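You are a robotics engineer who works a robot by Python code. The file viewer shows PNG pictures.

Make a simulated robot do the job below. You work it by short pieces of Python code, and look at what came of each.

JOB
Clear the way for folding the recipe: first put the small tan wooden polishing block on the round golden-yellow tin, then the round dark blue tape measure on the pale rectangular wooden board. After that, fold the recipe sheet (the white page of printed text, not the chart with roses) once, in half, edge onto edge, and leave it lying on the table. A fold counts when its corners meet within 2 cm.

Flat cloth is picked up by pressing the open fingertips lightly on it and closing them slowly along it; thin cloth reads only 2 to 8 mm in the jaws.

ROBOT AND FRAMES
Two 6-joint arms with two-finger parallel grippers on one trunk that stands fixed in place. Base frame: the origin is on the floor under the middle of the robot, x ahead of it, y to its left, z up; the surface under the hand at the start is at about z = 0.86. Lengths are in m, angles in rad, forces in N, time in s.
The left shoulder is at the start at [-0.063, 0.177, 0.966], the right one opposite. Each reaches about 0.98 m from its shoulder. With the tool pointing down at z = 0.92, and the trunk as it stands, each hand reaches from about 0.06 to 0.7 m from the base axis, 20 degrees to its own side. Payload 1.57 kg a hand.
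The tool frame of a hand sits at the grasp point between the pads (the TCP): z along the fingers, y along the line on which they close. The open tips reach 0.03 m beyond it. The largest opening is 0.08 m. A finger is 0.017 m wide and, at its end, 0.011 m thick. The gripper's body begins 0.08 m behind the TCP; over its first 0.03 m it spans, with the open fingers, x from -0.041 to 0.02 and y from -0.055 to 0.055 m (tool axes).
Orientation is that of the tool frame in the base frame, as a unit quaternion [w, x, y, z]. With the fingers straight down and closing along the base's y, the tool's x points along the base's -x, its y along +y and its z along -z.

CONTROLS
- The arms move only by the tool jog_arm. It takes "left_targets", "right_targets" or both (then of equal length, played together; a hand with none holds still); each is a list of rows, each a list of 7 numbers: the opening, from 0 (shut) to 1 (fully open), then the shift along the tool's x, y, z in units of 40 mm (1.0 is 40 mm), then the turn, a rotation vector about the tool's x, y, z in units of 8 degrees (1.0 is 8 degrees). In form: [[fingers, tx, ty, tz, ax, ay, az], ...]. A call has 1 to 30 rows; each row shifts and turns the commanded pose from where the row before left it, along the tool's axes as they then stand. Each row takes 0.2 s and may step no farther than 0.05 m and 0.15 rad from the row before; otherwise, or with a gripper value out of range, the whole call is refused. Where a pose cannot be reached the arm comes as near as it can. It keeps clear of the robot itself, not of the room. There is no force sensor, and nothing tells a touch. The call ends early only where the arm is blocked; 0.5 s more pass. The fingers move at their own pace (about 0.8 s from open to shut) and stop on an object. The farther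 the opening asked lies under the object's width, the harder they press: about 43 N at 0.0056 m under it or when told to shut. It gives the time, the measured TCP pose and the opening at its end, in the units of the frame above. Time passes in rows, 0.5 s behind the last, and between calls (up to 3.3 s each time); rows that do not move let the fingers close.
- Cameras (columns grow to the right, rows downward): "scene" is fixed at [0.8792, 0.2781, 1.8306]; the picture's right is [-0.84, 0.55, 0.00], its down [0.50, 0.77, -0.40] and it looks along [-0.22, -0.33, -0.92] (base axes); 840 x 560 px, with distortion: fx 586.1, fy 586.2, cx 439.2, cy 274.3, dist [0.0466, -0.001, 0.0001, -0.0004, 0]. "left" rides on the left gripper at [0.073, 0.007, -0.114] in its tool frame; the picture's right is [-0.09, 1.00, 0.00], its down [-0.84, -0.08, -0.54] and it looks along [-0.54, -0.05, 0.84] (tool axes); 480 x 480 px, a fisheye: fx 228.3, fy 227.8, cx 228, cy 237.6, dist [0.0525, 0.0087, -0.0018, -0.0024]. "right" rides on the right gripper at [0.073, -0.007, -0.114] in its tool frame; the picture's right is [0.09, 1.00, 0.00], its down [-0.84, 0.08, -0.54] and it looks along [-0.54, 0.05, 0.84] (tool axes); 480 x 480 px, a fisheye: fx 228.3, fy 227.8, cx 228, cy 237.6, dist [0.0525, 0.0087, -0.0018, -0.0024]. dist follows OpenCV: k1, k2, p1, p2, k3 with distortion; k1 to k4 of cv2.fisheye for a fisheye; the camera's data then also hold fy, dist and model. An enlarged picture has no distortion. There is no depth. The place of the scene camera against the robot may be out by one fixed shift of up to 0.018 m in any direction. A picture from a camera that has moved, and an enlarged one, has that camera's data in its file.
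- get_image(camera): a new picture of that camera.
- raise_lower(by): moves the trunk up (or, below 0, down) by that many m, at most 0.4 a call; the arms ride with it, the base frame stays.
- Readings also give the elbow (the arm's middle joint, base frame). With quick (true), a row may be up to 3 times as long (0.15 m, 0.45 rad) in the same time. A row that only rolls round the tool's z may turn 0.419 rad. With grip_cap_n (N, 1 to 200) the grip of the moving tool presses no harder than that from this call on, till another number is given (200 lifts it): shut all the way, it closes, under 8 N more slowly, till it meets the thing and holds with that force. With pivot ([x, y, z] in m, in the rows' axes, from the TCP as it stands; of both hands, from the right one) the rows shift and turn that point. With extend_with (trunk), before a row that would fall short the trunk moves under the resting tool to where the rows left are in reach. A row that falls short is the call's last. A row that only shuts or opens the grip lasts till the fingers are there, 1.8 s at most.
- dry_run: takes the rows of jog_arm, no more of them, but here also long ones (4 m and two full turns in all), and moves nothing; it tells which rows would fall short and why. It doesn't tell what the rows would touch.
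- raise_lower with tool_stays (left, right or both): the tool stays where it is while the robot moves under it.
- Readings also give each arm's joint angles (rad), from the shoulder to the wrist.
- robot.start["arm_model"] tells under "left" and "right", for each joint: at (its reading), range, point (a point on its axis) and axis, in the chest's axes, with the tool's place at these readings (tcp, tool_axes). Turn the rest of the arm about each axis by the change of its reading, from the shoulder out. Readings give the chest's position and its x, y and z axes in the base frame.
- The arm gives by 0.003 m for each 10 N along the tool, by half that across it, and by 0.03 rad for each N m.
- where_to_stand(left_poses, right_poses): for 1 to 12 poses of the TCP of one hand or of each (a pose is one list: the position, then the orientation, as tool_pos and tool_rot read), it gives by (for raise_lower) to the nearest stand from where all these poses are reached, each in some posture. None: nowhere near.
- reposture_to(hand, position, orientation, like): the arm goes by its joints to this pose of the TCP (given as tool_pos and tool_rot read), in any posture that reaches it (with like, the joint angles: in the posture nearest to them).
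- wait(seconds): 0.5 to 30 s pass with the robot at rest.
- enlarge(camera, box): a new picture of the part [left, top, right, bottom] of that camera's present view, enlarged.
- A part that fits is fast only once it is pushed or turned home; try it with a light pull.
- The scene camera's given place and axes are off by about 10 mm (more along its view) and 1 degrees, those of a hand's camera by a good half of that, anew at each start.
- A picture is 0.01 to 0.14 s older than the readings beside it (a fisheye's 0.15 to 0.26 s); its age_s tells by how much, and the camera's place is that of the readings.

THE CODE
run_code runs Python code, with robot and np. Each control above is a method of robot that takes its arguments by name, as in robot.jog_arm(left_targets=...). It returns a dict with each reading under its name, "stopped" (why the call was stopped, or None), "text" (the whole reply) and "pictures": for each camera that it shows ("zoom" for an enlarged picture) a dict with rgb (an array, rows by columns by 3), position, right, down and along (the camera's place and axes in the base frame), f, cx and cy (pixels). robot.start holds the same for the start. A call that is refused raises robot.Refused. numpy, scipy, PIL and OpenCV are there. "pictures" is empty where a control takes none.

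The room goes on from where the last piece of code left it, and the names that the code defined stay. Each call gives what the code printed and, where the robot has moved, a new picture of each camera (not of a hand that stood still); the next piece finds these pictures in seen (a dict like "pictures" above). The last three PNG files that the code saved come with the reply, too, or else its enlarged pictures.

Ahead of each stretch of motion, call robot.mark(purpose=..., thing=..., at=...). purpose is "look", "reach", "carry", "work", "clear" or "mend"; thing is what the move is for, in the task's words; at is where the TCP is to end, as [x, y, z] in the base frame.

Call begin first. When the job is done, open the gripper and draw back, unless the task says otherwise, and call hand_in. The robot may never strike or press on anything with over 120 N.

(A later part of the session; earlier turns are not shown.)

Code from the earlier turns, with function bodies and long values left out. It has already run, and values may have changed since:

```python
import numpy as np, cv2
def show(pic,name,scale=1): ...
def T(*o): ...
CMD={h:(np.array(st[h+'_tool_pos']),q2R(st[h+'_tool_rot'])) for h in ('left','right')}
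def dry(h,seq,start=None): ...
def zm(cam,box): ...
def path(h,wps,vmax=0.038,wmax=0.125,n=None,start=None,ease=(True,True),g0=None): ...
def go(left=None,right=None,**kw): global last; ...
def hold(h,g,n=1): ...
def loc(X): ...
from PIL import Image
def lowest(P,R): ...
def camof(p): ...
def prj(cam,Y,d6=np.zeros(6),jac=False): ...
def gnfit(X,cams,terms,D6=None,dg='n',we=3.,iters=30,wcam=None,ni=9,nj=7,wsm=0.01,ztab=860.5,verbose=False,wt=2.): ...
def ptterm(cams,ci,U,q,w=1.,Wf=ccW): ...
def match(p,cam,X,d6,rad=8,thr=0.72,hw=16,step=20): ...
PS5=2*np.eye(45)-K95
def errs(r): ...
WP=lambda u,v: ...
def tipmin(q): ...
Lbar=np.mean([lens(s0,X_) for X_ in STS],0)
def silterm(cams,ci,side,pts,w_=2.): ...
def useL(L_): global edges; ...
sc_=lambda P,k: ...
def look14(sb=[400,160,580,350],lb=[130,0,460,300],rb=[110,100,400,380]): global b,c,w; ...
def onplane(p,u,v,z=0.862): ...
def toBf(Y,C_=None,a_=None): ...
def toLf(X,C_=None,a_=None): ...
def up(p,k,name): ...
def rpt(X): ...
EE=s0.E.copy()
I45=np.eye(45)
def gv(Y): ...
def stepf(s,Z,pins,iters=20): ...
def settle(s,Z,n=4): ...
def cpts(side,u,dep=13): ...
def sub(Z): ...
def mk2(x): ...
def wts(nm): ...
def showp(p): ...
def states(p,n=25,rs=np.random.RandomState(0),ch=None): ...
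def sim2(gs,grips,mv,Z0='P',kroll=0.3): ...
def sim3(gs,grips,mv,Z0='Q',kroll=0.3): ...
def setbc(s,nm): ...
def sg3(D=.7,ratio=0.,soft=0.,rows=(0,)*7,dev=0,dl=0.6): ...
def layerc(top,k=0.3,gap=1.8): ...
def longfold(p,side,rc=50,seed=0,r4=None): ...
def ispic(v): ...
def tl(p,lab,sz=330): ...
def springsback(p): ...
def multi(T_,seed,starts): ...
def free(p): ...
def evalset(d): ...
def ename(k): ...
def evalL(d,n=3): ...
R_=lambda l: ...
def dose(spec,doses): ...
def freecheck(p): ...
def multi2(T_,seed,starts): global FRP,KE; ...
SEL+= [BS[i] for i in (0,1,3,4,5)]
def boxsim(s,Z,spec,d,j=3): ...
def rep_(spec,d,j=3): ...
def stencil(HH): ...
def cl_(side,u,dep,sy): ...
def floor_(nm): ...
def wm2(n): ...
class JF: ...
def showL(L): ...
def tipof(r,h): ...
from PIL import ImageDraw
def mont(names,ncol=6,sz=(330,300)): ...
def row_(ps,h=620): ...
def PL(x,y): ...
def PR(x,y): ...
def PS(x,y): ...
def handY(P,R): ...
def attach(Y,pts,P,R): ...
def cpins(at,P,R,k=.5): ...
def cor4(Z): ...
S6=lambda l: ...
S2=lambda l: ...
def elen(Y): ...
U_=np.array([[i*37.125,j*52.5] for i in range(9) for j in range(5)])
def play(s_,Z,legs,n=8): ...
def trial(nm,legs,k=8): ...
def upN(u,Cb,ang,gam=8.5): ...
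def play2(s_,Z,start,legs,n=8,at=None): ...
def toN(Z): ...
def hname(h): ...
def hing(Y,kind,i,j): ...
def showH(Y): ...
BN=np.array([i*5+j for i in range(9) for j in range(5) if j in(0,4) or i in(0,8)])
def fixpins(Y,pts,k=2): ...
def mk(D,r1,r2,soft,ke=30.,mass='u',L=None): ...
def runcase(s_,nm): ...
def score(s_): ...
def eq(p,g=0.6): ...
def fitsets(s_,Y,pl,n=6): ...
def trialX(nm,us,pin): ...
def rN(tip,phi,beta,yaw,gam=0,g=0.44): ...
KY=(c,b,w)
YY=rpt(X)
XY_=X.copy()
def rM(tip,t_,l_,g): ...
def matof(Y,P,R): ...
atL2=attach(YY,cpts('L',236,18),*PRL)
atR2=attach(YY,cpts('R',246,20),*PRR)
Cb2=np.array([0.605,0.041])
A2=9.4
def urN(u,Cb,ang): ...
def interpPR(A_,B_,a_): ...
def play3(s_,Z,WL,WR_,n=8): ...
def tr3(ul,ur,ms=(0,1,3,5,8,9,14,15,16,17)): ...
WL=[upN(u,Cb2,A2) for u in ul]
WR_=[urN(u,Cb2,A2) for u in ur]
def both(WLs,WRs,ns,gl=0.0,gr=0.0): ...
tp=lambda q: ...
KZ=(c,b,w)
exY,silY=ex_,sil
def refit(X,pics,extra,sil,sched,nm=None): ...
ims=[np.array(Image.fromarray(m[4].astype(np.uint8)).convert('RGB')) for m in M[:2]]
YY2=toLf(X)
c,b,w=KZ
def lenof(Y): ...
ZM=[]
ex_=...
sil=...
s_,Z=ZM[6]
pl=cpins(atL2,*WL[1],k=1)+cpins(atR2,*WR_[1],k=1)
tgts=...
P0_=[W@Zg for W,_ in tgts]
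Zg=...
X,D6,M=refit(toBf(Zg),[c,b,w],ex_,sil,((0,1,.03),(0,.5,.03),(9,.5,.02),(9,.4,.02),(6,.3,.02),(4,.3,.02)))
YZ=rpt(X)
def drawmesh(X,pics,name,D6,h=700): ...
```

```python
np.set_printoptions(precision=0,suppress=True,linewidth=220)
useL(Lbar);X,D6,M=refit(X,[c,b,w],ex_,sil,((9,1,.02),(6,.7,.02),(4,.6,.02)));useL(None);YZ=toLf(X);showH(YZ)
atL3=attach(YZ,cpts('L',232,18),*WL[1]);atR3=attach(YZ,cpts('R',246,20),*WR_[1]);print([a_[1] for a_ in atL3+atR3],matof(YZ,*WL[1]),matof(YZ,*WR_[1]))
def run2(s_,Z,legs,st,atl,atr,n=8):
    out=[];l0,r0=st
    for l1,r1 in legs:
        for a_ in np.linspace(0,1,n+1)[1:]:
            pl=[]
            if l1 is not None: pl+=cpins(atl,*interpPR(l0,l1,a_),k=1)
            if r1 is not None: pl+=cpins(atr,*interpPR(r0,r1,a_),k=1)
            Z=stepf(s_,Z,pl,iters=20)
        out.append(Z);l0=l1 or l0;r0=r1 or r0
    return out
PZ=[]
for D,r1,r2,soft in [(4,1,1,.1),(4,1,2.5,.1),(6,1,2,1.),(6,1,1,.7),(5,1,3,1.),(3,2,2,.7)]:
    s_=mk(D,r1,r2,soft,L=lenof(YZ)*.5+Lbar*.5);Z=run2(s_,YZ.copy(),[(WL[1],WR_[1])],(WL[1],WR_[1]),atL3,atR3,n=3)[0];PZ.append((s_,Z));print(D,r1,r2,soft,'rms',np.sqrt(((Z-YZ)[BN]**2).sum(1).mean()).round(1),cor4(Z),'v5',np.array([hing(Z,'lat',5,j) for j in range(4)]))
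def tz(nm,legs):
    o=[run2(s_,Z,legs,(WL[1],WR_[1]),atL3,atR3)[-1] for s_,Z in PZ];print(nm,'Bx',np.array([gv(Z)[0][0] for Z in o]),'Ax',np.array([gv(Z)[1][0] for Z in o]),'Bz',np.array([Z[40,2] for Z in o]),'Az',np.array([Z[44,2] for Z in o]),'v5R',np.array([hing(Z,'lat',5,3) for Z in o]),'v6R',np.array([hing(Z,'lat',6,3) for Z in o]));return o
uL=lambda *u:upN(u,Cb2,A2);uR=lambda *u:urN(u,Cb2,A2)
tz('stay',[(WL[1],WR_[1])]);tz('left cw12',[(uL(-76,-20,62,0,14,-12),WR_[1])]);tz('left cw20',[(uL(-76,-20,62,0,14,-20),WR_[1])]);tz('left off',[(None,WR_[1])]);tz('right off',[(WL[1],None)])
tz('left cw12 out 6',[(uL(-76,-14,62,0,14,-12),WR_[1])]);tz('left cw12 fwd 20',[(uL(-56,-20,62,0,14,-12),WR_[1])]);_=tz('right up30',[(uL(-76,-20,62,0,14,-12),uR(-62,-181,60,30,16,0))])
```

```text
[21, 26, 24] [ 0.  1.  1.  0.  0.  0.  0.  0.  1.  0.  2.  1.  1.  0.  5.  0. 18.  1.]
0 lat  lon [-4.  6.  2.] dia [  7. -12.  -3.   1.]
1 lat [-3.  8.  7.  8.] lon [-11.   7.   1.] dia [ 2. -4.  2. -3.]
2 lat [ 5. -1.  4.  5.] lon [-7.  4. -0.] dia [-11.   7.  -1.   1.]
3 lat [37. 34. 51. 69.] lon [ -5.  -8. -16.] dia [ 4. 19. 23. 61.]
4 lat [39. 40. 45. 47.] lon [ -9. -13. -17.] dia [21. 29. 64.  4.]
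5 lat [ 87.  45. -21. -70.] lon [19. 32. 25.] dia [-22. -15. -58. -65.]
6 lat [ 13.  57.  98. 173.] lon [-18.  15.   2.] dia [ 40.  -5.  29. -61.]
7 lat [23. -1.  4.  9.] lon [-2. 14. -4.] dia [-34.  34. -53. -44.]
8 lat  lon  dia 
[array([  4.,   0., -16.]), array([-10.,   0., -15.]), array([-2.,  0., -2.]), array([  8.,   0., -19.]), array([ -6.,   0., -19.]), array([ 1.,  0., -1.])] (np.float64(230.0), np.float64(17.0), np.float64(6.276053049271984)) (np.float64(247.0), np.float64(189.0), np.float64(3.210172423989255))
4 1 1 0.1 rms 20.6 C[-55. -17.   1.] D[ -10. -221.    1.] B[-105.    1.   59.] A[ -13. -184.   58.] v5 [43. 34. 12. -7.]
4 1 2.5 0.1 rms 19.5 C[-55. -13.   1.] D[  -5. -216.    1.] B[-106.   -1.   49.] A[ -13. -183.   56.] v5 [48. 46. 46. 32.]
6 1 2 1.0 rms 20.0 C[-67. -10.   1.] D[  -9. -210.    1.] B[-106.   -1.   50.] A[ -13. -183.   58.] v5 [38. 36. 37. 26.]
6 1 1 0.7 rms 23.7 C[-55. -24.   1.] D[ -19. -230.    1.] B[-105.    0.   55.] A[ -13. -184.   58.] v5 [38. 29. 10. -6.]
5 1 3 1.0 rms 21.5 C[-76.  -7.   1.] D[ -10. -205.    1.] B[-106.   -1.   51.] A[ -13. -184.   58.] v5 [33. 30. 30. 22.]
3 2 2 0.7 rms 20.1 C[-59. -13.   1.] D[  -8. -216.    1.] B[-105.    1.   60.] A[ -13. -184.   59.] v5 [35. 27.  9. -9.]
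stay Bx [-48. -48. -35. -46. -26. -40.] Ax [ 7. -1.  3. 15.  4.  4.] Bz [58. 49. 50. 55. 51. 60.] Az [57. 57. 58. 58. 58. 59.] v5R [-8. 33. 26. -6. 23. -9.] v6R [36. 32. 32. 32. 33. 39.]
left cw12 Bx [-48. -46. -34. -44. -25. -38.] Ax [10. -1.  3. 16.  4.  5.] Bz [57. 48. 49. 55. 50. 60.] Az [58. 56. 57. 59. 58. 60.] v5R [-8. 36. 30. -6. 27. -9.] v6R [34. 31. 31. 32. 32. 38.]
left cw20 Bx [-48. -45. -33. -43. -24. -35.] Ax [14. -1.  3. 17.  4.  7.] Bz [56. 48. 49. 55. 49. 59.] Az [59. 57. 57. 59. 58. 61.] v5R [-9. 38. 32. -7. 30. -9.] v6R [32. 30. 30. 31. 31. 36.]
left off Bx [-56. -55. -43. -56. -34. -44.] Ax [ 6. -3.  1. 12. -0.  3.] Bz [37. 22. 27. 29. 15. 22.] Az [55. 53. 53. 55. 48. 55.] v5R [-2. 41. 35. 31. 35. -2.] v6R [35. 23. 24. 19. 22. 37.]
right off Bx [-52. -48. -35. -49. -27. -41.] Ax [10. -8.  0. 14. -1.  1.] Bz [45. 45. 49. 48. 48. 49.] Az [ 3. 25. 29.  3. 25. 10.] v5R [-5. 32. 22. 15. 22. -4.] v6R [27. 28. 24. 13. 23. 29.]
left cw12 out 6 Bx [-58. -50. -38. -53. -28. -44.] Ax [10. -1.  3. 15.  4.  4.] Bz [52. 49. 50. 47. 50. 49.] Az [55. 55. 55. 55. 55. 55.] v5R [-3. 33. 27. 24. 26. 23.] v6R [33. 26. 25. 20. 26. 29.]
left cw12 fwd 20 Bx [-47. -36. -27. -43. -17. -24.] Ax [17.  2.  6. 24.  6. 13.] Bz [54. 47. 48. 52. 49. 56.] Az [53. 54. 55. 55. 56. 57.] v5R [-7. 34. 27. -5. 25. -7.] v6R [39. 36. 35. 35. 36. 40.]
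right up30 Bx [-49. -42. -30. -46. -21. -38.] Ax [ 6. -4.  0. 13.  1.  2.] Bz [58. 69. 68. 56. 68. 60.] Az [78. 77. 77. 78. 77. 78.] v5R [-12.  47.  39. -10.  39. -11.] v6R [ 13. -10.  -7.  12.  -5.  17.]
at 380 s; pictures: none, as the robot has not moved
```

```python
np.set_printoptions(precision=3,suppress=True,linewidth=220)
P,R=CMD['left']
q=(P-0.042*R[:,2]+[0.012,0,0.004],R,0.45)
sl=hold('left',0.3,1)+path('left',[q],n=6,g0=0.3)
print(dry('left',sl)['text'])
robot.mark(purpose='mend',thing='recipe sheet',at=[float(v) for v in q[0]])
r=go(left=sl,right=hold('right',0.0,len(sl)));errs(r)
look14([400,180,570,330],[140,70,360,300],[70,80,300,310])
```

```text
every row is in reach
left [0.524 0.077 0.944] err mm [ 0.4  1.5 -0.2] rot deg [-0.11 -0.01 -0.28] w 0.0356
right [ 0.578 -0.175  0.93 ] err mm [-0.   1.4  1. ] rot deg [ 0.01  0.07 -0.15] w 0.0017
stopped: None clock 382.4 chest [-0.0921, -0.0008, 0.9697]
left [ 0.4  1.5 -0.2] [-1.9 -0.2 -4.8] 0.0356
right [-0.   1.4  1. ] [ 0.2  1.3 -2.7] 0.0017
at 382 s; pictures: scene, left, w.png
```

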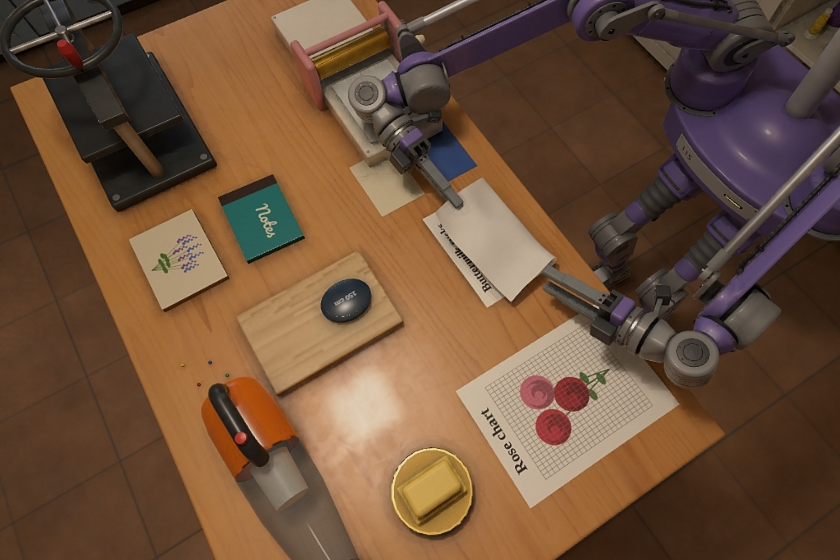

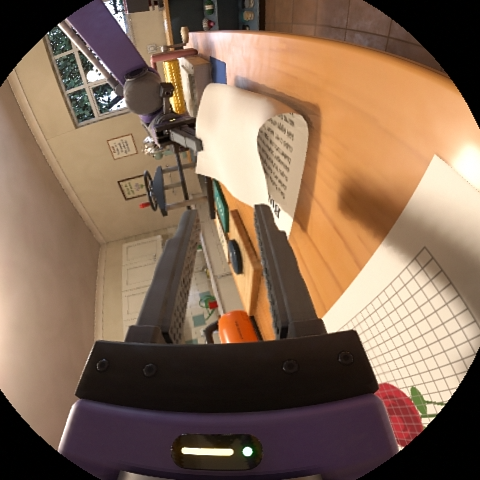

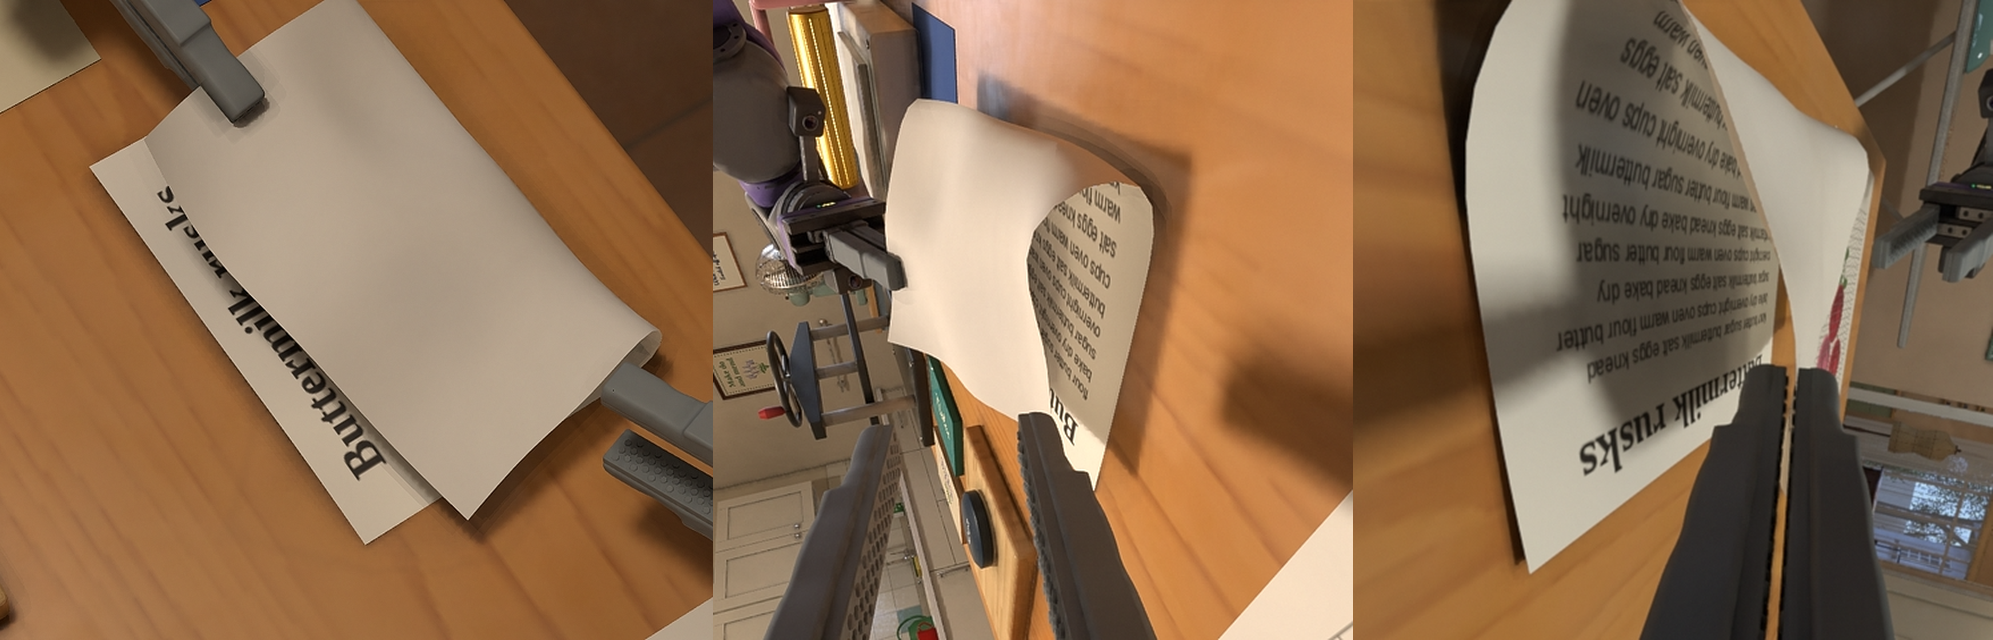

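```python
c=zm('scene',[410,170,570,320]);w=zm('left',[160,70,350,260]);b=zm('right',[70,30,340,310])
up(c,1.5,'c.png');up(w,2,'l.png');up(b,2,'r.png')
```

```text
at 382 s; pictures: c.png, l.png, r.png
```

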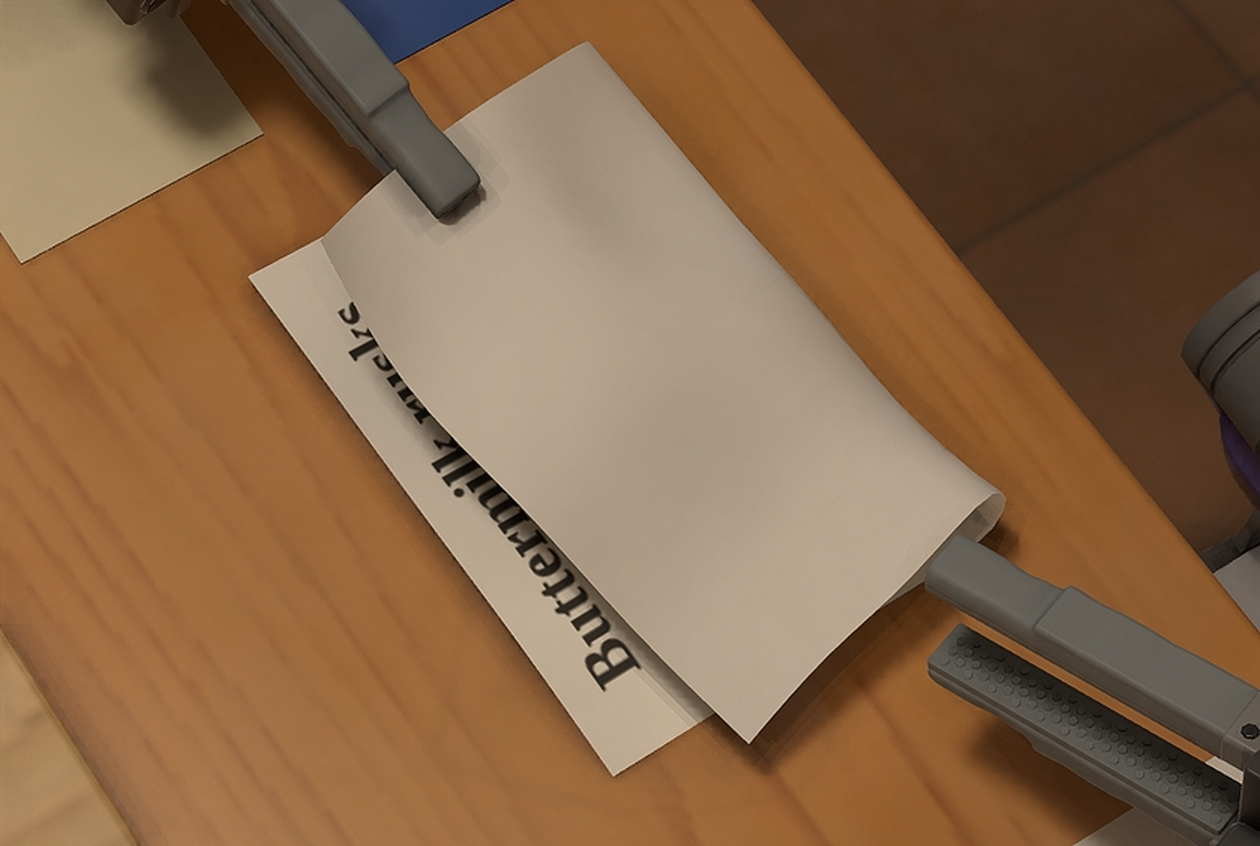

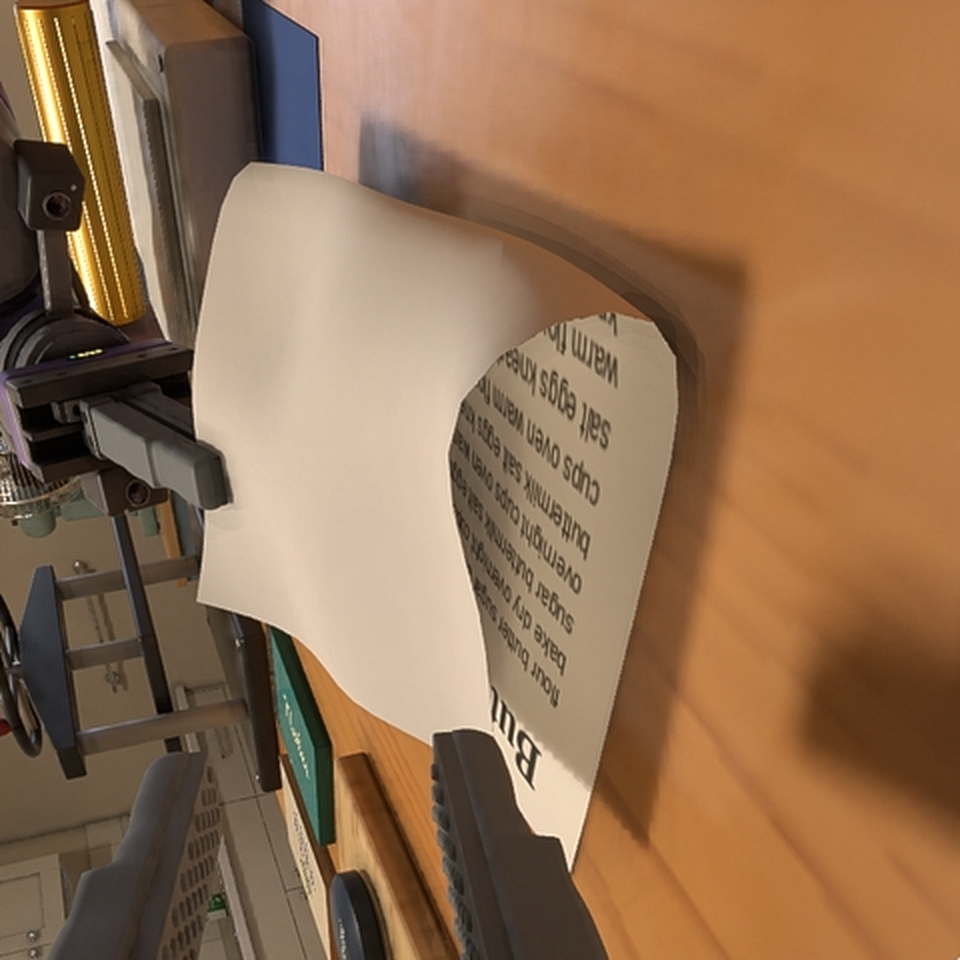

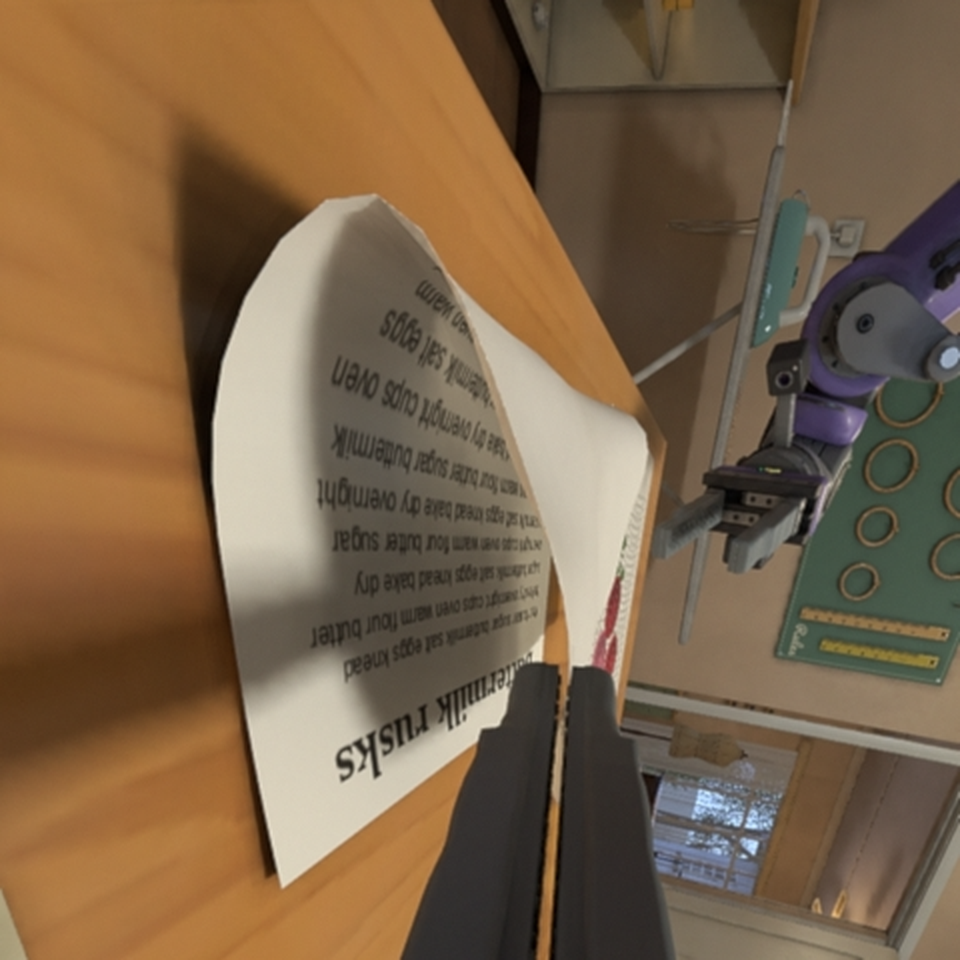

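```python
np.set_printoptions(precision=0,suppress=True,linewidth=220)
KA=(c,b,w);S5=lambda l:sc_(l,1.5)
ex_=[(0,np.array([[297,0],[0,210.],[0,0],[297,210]]),S5([(749,743),(248,277),(614,776),(320,238)]),3),
(1,np.array([[0,210.]]),S2([(282,888)]),2),
(2,np.array([[297,210.]]),S2([(197,601)]),1.5)]
sil=[(1,'R',S2([(262,780),(238,650),(220,540),(212,440),(220,360),(245,295),(285,237),(328,199),(375,194),(420,232),(460,295),(495,390),(530,490),(558,590),(568,650)]),1.),
(1,'F',S2([(350,833),(420,775),(470,735)]),1.),
(2,'L',S2([(580,845),(610,730),(645,600),(672,480),(679,400),(674,350),(653,322),(610,313),(560,322),(500,354),(462,405),(449,460),(462,550),(482,630),(490,700)]),1.),
(2,'N',S2([(240,614),(290,633),(325,668),(360,703),(420,735)]),1.),
(2,'R',S2([(203,560),(206,520),(195,420),(198,330),(210,250),(232,185)]),1.),
(0,'N',S5([(340,275),(375,338),(430,415),(500,493),(570,568),(640,640),(710,705)]),1.5),
(0,'L',S5([(660,748),(700,723),(780,708),(825,658),(880,610),(920,572),(960,530),(990,496),(1005,510),(990,535)]),1.5),
(0,'R',S5([(290,253),(350,208),(385,178),(470,116),(540,70),(580,44)]),1.5),
(0,'F',S5([(320,373),(430,525),(540,675)]),1.5)]
s_,Z=PZ[1];Zg=run2(s_,Z,[(None,WR_[1])],(WL[1],WR_[1]),atL3,atR3)[-1]
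X,D6,M=refit(toBf(Zg),[c,b,w],ex_,sil,((0,1,.03),(0,.5,.03),(9,.5,.02),(9,.5,.01),(6,.5,.01),(4,.5,.01)))
YA=rpt(X);XA_=X.copy();print(D6.round(1));showH(YA);print(gv(YA),X[[0,4,40,44]]);np.set_printoptions(precision=1,suppress=True,linewidth=220);showL(elen(X))
```

```text
[12, 131, 65] [ 2. 11.  2.  0.  0.  0.  2.  1.  3.  0.  1.  0.  2.  1.  0. 16.  0.  4.  2.]
[[ 2.  3.  1.  5.  5.]
 [ 1.  6.  2.  2.  3.]
 [ 2.  4.  2.  1.  3.]
 [ 2.  4.  3.  6.  8.]
 [ 9.  8. 18. 26. 36.]
 [46. 40. 31. 48. 55.]
 [40. 53. 59. 43. 68.]
 [34. 32. 53. 46. 69.]
 [ 8. 22. 43. 49. 81.]]
[[ -71.  -11.    2.  -37. -111.    1.   -3. -208.    5.]
 [-106.  -23.    1.  -72. -122.    2.  -38. -220.    3.]
 [-141.  -35.    2. -107. -134.    2.  -72. -232.    3.]
 [-175.  -46.    2. -141. -145.    3. -107. -245.    8.]
 [-211.  -58.    9. -174. -157.   18. -132. -250.   36.]
 [-202.  -57.   46. -143. -140.   31. -107. -232.   55.]
 [-171.  -36.   40. -122. -126.   59.  -79. -213.   68.]
 [-137.  -20.   34.  -90. -108.   53.  -46. -197.   69.]
 [-114.   -9.    8.  -58.  -90.   43.  -19. -174.   81.]]
 v1[-3 -4  4  2] v2[3 1 4 8] v3[10  4 16 24] v4[ 96 101 127  92] v5[66 -1 -8 41] v6[32 83  1 18] v7[10  5 19 -5] other 70
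B-C [-42.   2.   6.] 42.9 A-D [-17.  34.  76.] 84.4
[[ 0.  0.  0.  0.  0. -0.]
 [-0. -0. -1. -1. -1.  2.]
 [-2.  1. -4. -0. -1.  0.]]
0 lat  lon [-7.  8.  0.] dia [ 8. -4. -7.  1.]
1 lat [-3. -4.  4.  2.] lon [-6.  3.  2.] dia [-5.  2. -1.  1.]
2 lat [3. 1. 4. 8.] lon [-5.  0. -1.] dia [0. 3. 5. 1.]
3 lat [10.  4. 16. 24.] lon [-0. -9. -7.] dia [-5. 21. 11. 20.]
4 lat [ 96. 101. 127.  92.] lon [-21. -23.  16.] dia [ 27.  43. -24.   7.]
5 lat [66. -1. -8. 41.] lon [ 25. -20. -25.] dia [-38. -32.  70. -36.]
6 lat [32. 83.  1. 18.] lon [ -9.  42. -35.] dia [ 31. -33. -17.   4.]
7 lat [10.  5. 19. -5.] lon [ -8.  33. -20.] dia [-37.  -0. -24. -22.]
8 lat  lon  dia 
(array([-39.,  16.,   6.]), array([-5., 37., 76.])) [[ 622.   21.  861.]
 [ 627. -188.  864.]
 [ 582.   36.  867.]
 [ 621. -151.  940.]]
diag dir {np.int64(-1)}
0 lat [ 0.6 -0.4 -1.2 -0.3] | lon [-0.5 -0.1 -1.  -0.5 -0.3] | dia [ 0.1 -0.  -0.8 -0.2]
1 lat [ 0.4 -0.4 -0.9 -0. ] | lon [-0.2 -0.9 -0.2 -0.8 -0.3] | dia [-0.1 -0.4 -0.7 -0.5]
2 lat [ 0.1 -0.5 -0.6  0.2] | lon [-0.7 -1.3 -1.2 -0.2 -0.2] | dia [ 0.4 -0.7 -0.8 -1.4]
3 lat [ 0.2  0.   0.8 -0.4] | lon [0.8 0.6 0.9 1.9 1. ] | dia [1.3 0.1 0.6 1.6]
4 lat [ 0.9  0.8 -0.7 -0.6] | lon [ 1.3  0.8  0.1 -0.4 -1.4] | dia [ 0.  -2.7  1.2 -0.7]
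5 lat [-1.3 -0.1 -1.  -1.4] | lon [ 1.1 -0.3  0.7 -0.3 -0.4] | dia [-1.2  0.1 -1.1 -1.1]
6 lat [ 0.3 -0.7 -0.3  0.7] | lon [ 0.6  0.5  0.1 -0.8 -0.4] | dia [-1.2 -0.6 -0.  -0.6]
7 lat [-0.4 -0.3 -0.1  0.5] | lon [-0.   0.4 -0.1 -1.3 -0.5] | dia [-0.4  0.3  0.2 -0.1]
8 lat [ 0.  -0.2 -0.5 -0.5] | lon  | dia
at 382 s; pictures: none, as the robot has not moved
```

```python
np.set_printoptions(precision=0,suppress=True,linewidth=220)
Cb3=np.array([0.622,0.021]);A3=1.4;u3=lambda *u:urN(u,Cb3,A3)
atR4=attach(YA,cpts('R',246,20),*WR_[1]);print([a_[1] for a_ in atR4])
L0n=np.linalg.norm(U_[EE[:,0]]-U_[EE[:,1]],axis=1)
AM=[]
for Lm,nm in ((lenof(YA),'fit'),(0.5*lenof(YA)+0.5*Lbar,'mix'),(L0n,'nom'),(Lbar,'Lbar')):
  for D,r1,r2,soft in [(3,1,1,.1),(3,1,2.5,.1),(5,1,2,1.),(4,1,2,.7),(5,1,3,1.)]:
    s_=mk(D,r1,r2,soft,L=Lm);s_.teth=(YA,0.02);Z=stepf(s_,YA.copy(),cpins(atR4,*WR_[1],k=1));s_.teth=None;Z=run2(s_,Z,[(None,WR_[1])],(None,WR_[1]),None,atR4,n=4)[0];e_=np.sqrt(((Z-YA)[BN]**2).sum(1).mean());AM.append((e_,s_,Z,nm))
for m in range(18):
    s_=SEL[m][0];s_.teth=(YA,0.02);Z=stepf(s_,YA.copy(),cpins(atR4,*WR_[1],k=1));s_.teth=None;Z=run2(s_,Z,[(None,WR_[1])],(None,WR_[1]),None,atR4,n=4)[0];e_=np.sqrt(((Z-YA)[BN]**2).sum(1).mean());AM.append((e_,s_,Z,'sel%d'%m))
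AM.sort(key=lambda t:t[0]);print([(round(t[0],1),t[3],round(t[1].soft,1)) for t in AM])
def ta(us,k=10):
    o=[]
    for e_,s_,Z,nm in AM[:k]:
        Z=run2(s_,Z,[(None,u3(*u)) for u in us],(None,WR_[1]),None,atR4)[-1];pl=cpins(atR4,*u3(*us[-1]),k=1);H_=Z
        for f_ in (.1,.01,.002): Z=stepf(s_,Z,[(a_,b_,np.array(k_)*f_) for a_,b_,k_ in pl])
        o.append(np.r_[np.r_[gv(H_)],np.r_[gv(settle(s_,Z))]])
    o=np.array(o);print(us[-1],'held med',np.median(o[:,:6],0),'| free Bx',o[:,6],'Ax',o[:,9],'Bz',o[:,8],'Az',o[:,11])
ta([(-50,-184,28,-15,20,0)]);ta([(-62,-186,28,-20,20,0)]);ta([(-50,-190,28,-15,20,-5)]);ta([(-38,-184,28,-10,20,0)])
```

```text
[array([  7.,   0., -17.]), array([ -6.,   0., -18.]), array([0., 0., 0.])]
[(np.float64(6.8), 'Lbar', 0.1), (np.float64(7.4), 'Lbar', 1.0), (np.float64(8.0), 'Lbar', 0.7), (np.float64(8.5), 'Lbar', 1.0), (np.float64(10.1), 'sel16', np.float64(0.1)), (np.float64(10.2), 'sel1', np.float64(1.0)), (np.float64(10.4), 'nom', 0.1), (np.float64(11.0), 'sel13', np.float64(1.3)), (np.float64(11.2), 'nom', 0.7), (np.float64(11.2), 'sel5', np.float64(1.5)), (np.float64(11.3), 'nom', 1.0), (np.float64(11.7), 'nom', 1.0), (np.float64(12.0), 'sel14', np.float64(0.1)), (np.float64(12.2), 'sel3', np.float64(1.0)), (np.float64(12.7), 'sel12', np.float64(1.0)), (np.float64(12.8), 'sel8', np.float64(0.1)), (np.float64(13.2), 'sel17', np.float64(0.1)), (np.float64(13.5), 'sel9', np.float64(1.0)), (np.float64(14.2), 'sel4', np.float64(1.0)), (np.float64(14.8), 'sel10', np.float64(1.3)), (np.float64(14.8), 'sel6', np.float64(1.1)), (np.float64(14.9), 'sel7', np.float64(1.0)), (np.float64(15.2), 'sel0', np.float64(1.1)), (np.float64(15.5), 'fit', 1.0), (np.float64(15.5), 'fit', 1.0), (np.float64(16.0), 'sel11', np.float64(1.2)), (np.float64(16.2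), 'mix', 1.0), (np.float64(16.8), 'mix', 1.0), (np.float64(19.4), 'mix', 0.1), (np.float64(20.0), 'mix', 0.7), (np.float64(20.2), 'fit', 0.7), (np.float64(20.7), 'fit', 0.1), (np.float64(22.8), 'sel2', np.float64(1.0)), (np.float64(23.0), 'sel15', np.float64(1.0)), (np.float64(24.6), 'Lbar', 0.1), (np.float64(27.2), 'fit', 0.1), (np.float64(28.9), 'mix', 0.1), (np.float64(32.0), 'nom', 0.1)]
(-50, -184, 28, -15, 20, 0) held med [-15.   7.   2.   7.  11.  18.] | free Bx [ -34. -289. -289. -288.  -19.   -5.  -33.   -7.  -35.   -5.] Ax [  10. -293. -292. -292.   -7.    3.    4.   10.    6.    5.] Bz [ 2. 32. 30. 26. 15.  2.  2.  2.  5. 15.] Az [ 2.  6.  5.  9.  8. 15.  2. 37.  2. 15.]
(-62, -186, 28, -20, 20, 0) held med [-23.   8.   2.  -2.  11.  15.] | free Bx [ -39. -289. -289. -288.  -20.   -8.  -42.   -7.  -43.   -7.] Ax [   8. -293. -292. -292.   -7.    3.   -5.   10.   -3.    4.] Bz [ 2. 32. 30. 26. 15.  2.  3.  2. 11. 15.] Az [ 2.  6.  5.  9.  7. 15.  2. 37.  2. 13.]
(-50, -190, 28, -15, 20, -5) held med [-10.   7.   2.   8.  11.  19.] | free Bx [ -30. -289. -289. -288.  -19.   -3.  -28.   -6.  -31.   -5.] Ax [  13. -293. -292. -292.   -7.    4.   10.   10.   11.    5.] Bz [ 2. 32. 30. 26. 15. -4.  2.  2.  3. 15.] Az [ 2.  6.  5.  9.  8. 15.  2. 37.  2. 15.]
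(-38, -184, 28, -10, 20, 0) held med [-4.  8.  2. 17. 12. 21.] | free Bx [ -27. -286.  -34. -288.  -19.   -4.  -25.   -6.  -28.   -5.] Ax [  15. -294.   15. -292.   -6.    4.   14.   10.   14.    6.] Bz [ 2. 46.  2. 26. 15.  2.  2.  2.  3. 15.] Az [ 2. 14.  2.  9.  7. 15.  2. 37.  2. 16.]
at 382 s; pictures: none, as the robot has not moved
```

```python
np.set_printoptions(precision=3,suppress=True,linewidth=220)
UR=(-48,-187,29,-14,21,-2)
sr=path('right',[(*u3(-48,-180,48,-7,18,2),0.0),(*u3(*UR),0.0)],n=11)
print(min(lowest(*q[:2]) for q in sr),tipmin(sr[-1]),dry('right',sr)['text'],sr[-1][0]-0.17*sr[-1][1][:,2])
robot.mark(purpose='work',thing='recipe sheet',at=[float(v) for v in sr[-1][0]])
r=go(right=sr,left=hold('left',0.45,len(sr)));errs(r)
c=zm('scene',[410,170,570,320]);w=zm('left',[160,70,350,260]);b=zm('right',[70,30,340,310])
up(c,1.5,'c.png');up(w,2,'l.png');up(b,2,'r.png')
```

```text
0.8685090197789207 0.8779793238097862 every row is in reach [ 0.594 -0.354  0.96 ]
left [0.524 0.077 0.944] err mm [ 0.3  1.4 -0.2] rot deg [-0.11 -0.01 -0.28] w 0.0356
right [ 0.581 -0.194  0.901] err mm [0.5 1.3 0.5] rot deg [ 0.16 -0.23  0.01] w 0.0017
stopped: None clock 385.0 chest [-0.0921, -0.0008, 0.9697]
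left [ 0.3  1.4 -0.2] [-1.9 -0.2 -4.8] 0.0356
right [0.5 1.3 0.5] [ 2.8 -4.   0.1] 0.0017
at 385 s; pictures: scene, right, c.png, l.png, r.png
```

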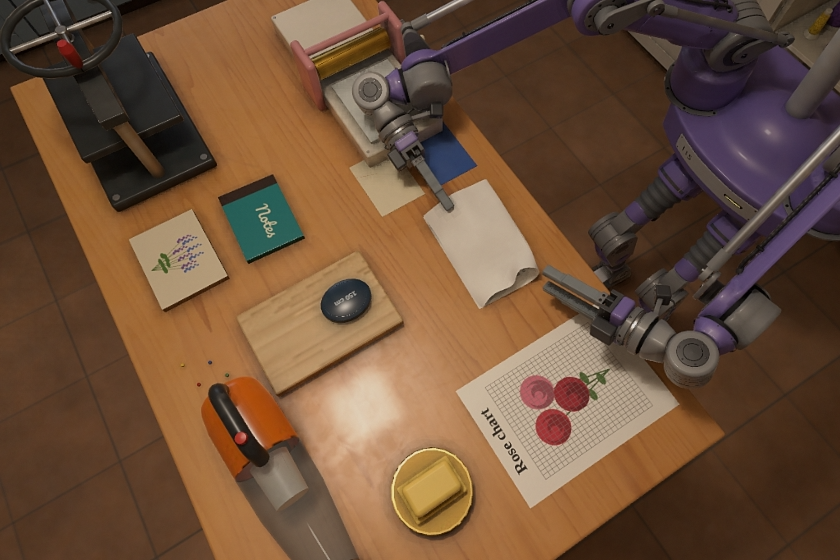

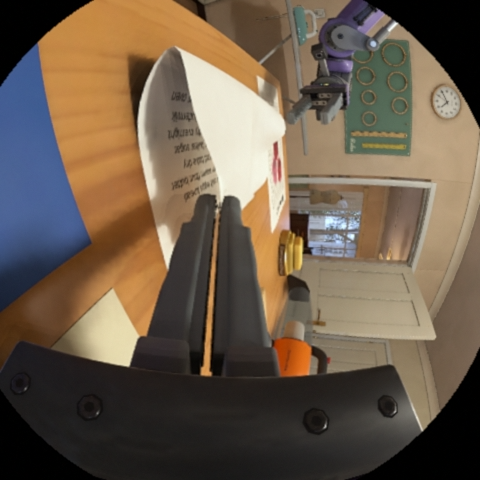

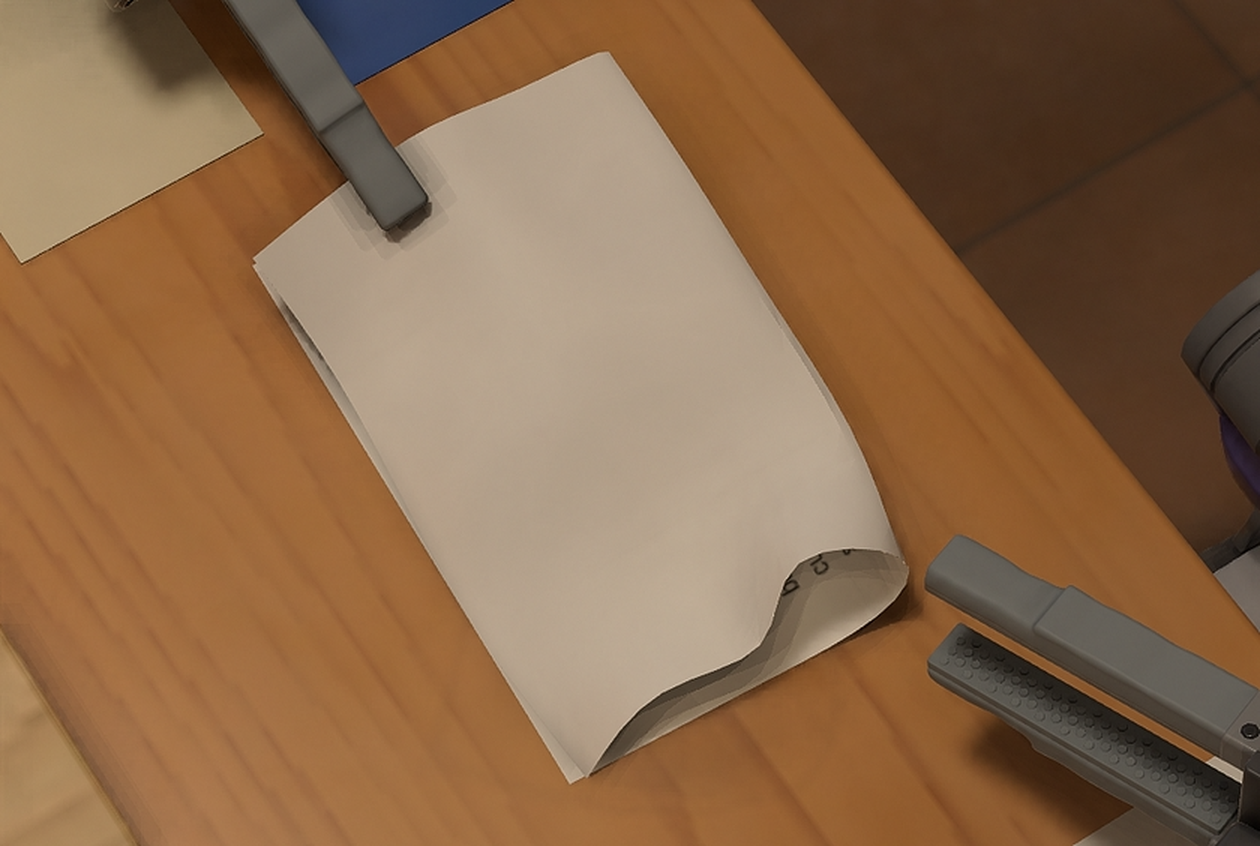

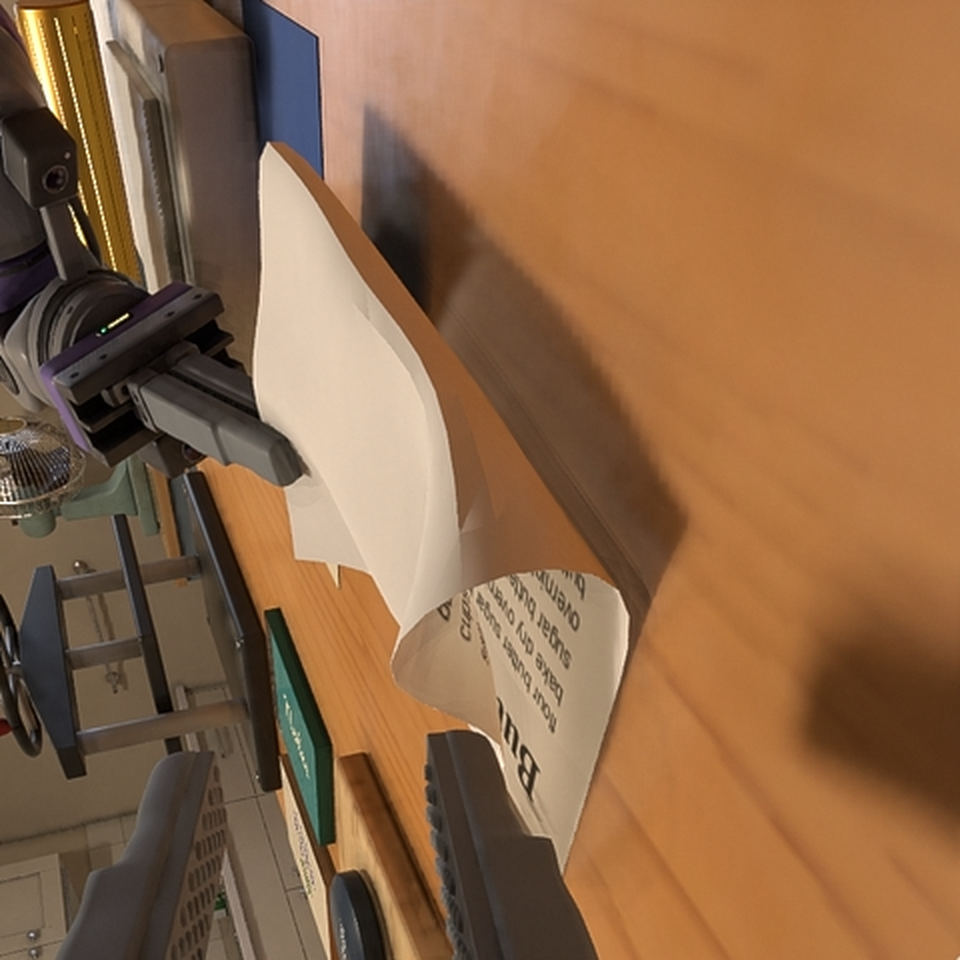

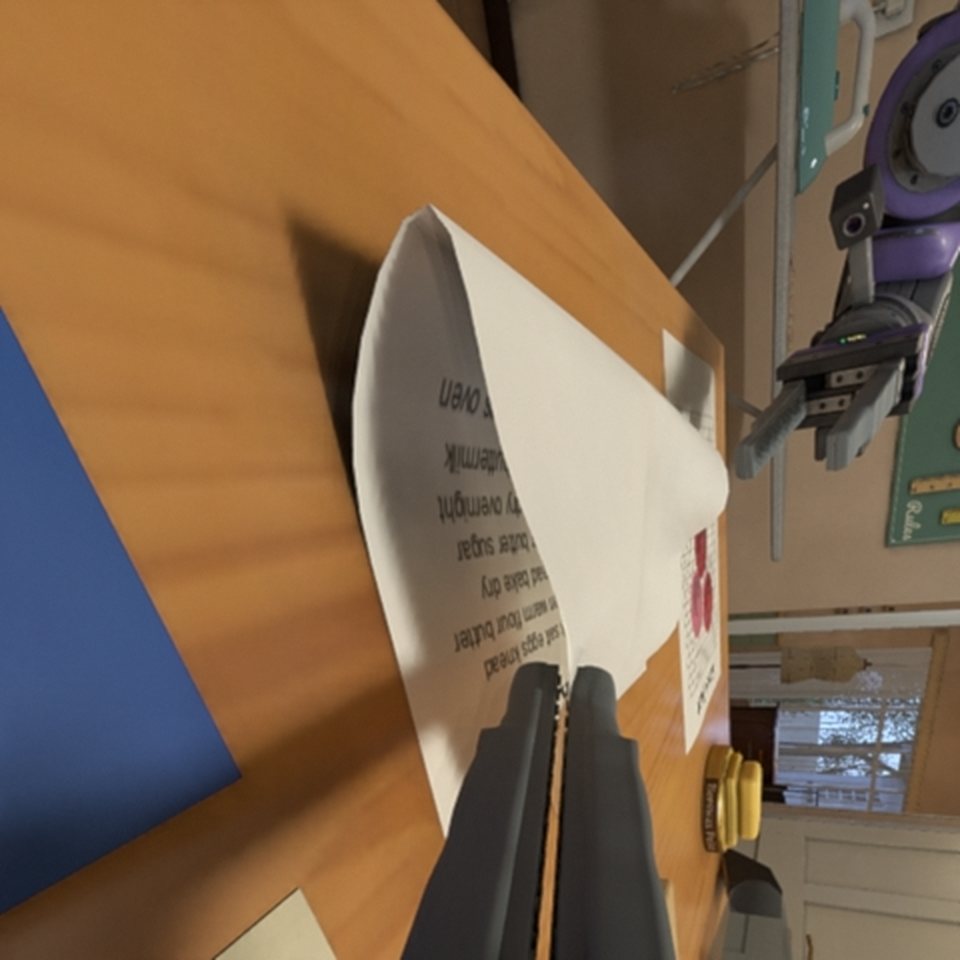

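```python
np.set_printoptions(precision=0,suppress=True,linewidth=220)
KB=(c,b,w)
z1=zm('scene',[465,280,505,315]);z2=zm('scene',[412,200,452,235]);z3=zm('left',[225,170,295,250])
show(row_([z1,z2,z3],520),'w.png')
ex_=[(0,np.array([[297,0],[0,210.],[0,0],[297,210]]),S5([(588,776),(252,267),(570,783),(254,260)]),3),
(2,np.array([[297,210.]]),S2([(294,560)]),1.5)]
sil=[(1,'R',S2([(440,820),(410,700),(380,600),(357,510),(352,420),(362,340),(385,265),(408,220),(430,205),(452,245),(470,320),(490,415),(520,510),(552,590),(572,650)]),1.),
(2,'L',S2([(572,855),(598,765),(622,680),(630,625),(618,592),(590,573),(550,569),(490,580),(440,602),(402,640),(392,675),(410,695),(460,717)]),1.),
(2,'N',S2([(330,563),(365,570)]),1.),
(2,'R',S2([(290,520),(258,400),(255,350),(260,280),(260,200)]),1.),
(0,'N',S5([(285,303),(325,358),(385,468),(460,595),(530,708),(560,750)]),1.5),
(0,'L',S5([(620,732),(660,695),(710,674),(755,650),(773,620),(785,575),(820,553),(865,549),(900,558),(905,585),(880,615),(830,650),(750,690),(650,742)]),1.5),
(0,'R',S5([(290,226),(340,188),(410,138),(470,108),(530,82),(590,55)]),1.5),
(0,'F',S5([(290,325),(340,410),(400,505),(545,745)]),1.5)]
e_,s_,Z,nm=AM[0];Zg=run2(s_,Z,[(None,u3(*UR))],(None,WR_[1]),None,atR4)[-1]
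Cq=loc(onplane(c,*S5([(570,783)])[0],0.861));Bq=loc(onplane(c,*S5([(588,776)])[0],0.863));print(Cq,Bq,cor4(Zg))
tgts=[(I45[0],Cq+[0,0,1]),(I45[40],Bq+[0,0,1]),(I45[25],Cq+[-88,-38,62]),(I45[20],Cq+[-112,-33,38])];P0_=[W@Zg for W,_ in tgts];pl=cpins(atR4,*u3(*UR),k=1)
for a_ in np.linspace(0,1,6)[1:]: Zg=stepf(s_,Zg,pl+[(W,p0+a_*(np.array(p1)-p0),[.05]*3) for (W,p1),p0 in zip(tgts,P0_)],iters=25)
X,D6,M=refit(toBf(Zg),[c,b,w],ex_,sil,((0,1,.03),(0,.5,.03),(9,.5,.02),(9,.5,.01),(6,.5,.01),(4,.5,.01)))
YC=rpt(X);print(D6.round(1));showH(YC);print(gv(YC),X[[0,4,40,44]]);np.set_printoptions(precision=1,suppress=True,linewidth=220);showL(elen(X))
```

```text
[-58. -12.   0.] [-63. -13.   2.] C[-56. -20.   1.] D[ -12. -225.    1.] B[-75. -15.   3.] A[  -4. -205.   20.]
[40, 25] [1. 1. 1. 0. 1. 1. 0. 1. 8. 2. 2. 1. 7. 0. 5. 2.]
[[ 1.  2.  1.  3.  1.]
 [ 1.  2.  2.  4.  2.]
 [ 4.  4.  3.  3.  2.]
 [ 8.  6.  5.  6.  8.]
 [45. 38. 28. 31. 36.]
 [53. 33. 10. 21. 34.]
 [22.  4. 20. 35. 46.]
 [28.  1. 20. 28. 36.]
 [12.  1.  2.  3. 36.]]
[[ -58.  -12.    1.  -32. -114.    1.   -6. -214.    1.]
 [ -93.  -21.    1.  -67. -122.    2.  -41. -224.    2.]
 [-129.  -30.    4. -103. -131.    3.  -77. -233.    2.]
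 [-166.  -39.    8. -138. -141.    5. -111. -245.    8.]
 [-169.  -43.   45. -166. -149.   28. -136. -250.   36.]
 [-131.  -47.   53. -134. -141.   10. -101. -238.   34.]
 [-125.  -31.   22. -101. -128.   20.  -69. -225.   46.]
 [ -89.  -26.   28.  -66. -116.   20.  -35. -216.   36.]
 [ -62.  -10.   12.  -34. -110.    2.   -3. -197.   36.]]
 v1[ 3  1  0 -4] v2[4 2 5 6] v3[79 55 33 31] v4[107 146 168 148] v5[ 73  31 -32 -24] v6[-69  21  22  28] v7[27  0 21 28] other 89
B-C [-4.  3. 11.] 11.6 A-D [ 3. 17. 35.] 38.7
[[ 0.  0. -0.  0.  0. -0.]
 [-1. -2. -0. -1.  1.  2.]
 [ 1. -0.  0. -0. -1.  1.]]
0 lat  lon [-2.  3. -5.] dia [1. 0. 0. 1.]
1 lat [ 3.  1.  0. -4.] lon [-1.  4. -2.] dia [-2. -1. -5.  2.]
2 lat [4. 2. 5. 6.] lon [ 1.  2. -3.] dia [-4. -1.  4.  5.]
3 lat [79. 55. 33. 31.] lon [15. 16. -2.] dia [-30. -22.   2.   8.]
4 lat [107. 146. 168. 148.] lon [-14. -33.   7.] dia [ 26.  29. -17. -16.]
5 lat [ 73.  31. -32. -24.] lon [13.  6.  1.] dia [-22. -89.  -7.   4.]
6 lat [-69.  21.  22.  28.] lon [-50.   6.  -3.] dia [21. -6. 12.  7.]
7 lat [27. -0. 21. 28.] lon [-34.  -9.  -9.] dia [-37.  38.  16. -59.]
8 lat  lon  dia 
(array([-3.,  4., 11.]), array([ 7., 16., 35.])) [[ 635.   15.  861.]
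 [ 622. -192.  860.]
 [ 632.   19.  871.]
 [ 630. -177.  895.]]
diag dir {np.int64(-1)}
0 lat [-0.2 -0.4 -0.5 -0.9] | lon [-0.1  0.2 -0.6  0.3  0. ] | dia [ 0.2 -0.2 -0.3 -0.6]
1 lat [-0.3 -0.3 -0.2  0.1] | lon [-0.  -0.7 -0.4 -0.9 -0.5] | dia [ 0.6  0.3 -0.3 -0.3]
2 lat [-0.3  0.2  0.2  0.5] | lon [ 0.8 -0.3 -0.1 -0.8 -0.5] | dia [ 0.6 -0.7 -0.6 -1.3]
3 lat [0.4 0.3 0.7 1.3] | lon [ 0.1 -0.   0.1  0.4  0.1] | dia [-1.  -0.2  0.   0.4]
4 lat [0.8 1.  0.6 0.4] | lon [ 2.4  0.1  0.2 -0.1 -0.9] | dia [ 0.  -0.6 -0.   0.1]
5 lat [-1.1 -0.3 -0.  -0.3] | lon [-1.  -0.4  0.1  0.2 -0.2] | dia [ 0.4  0.3 -0.2 -0.5]
6 lat [0.1 0.2 0.3 0.7] | lon [-0.3 -0.4  0.  -0.1 -0.4] | dia [ 0.4 -0.1 -0.   0.1]
7 lat [-0.2 -0.1  0.1 -0.1] | lon [-0.8 -0.4 -0.1  0.1 -0.5] | dia [ 0.   0.2 -0.2 -0.2]
8 lat [-0.3  0.4  0.3 -0. ] | lon  | dia
at 385 s; pictures: none, as the robot has not moved
```

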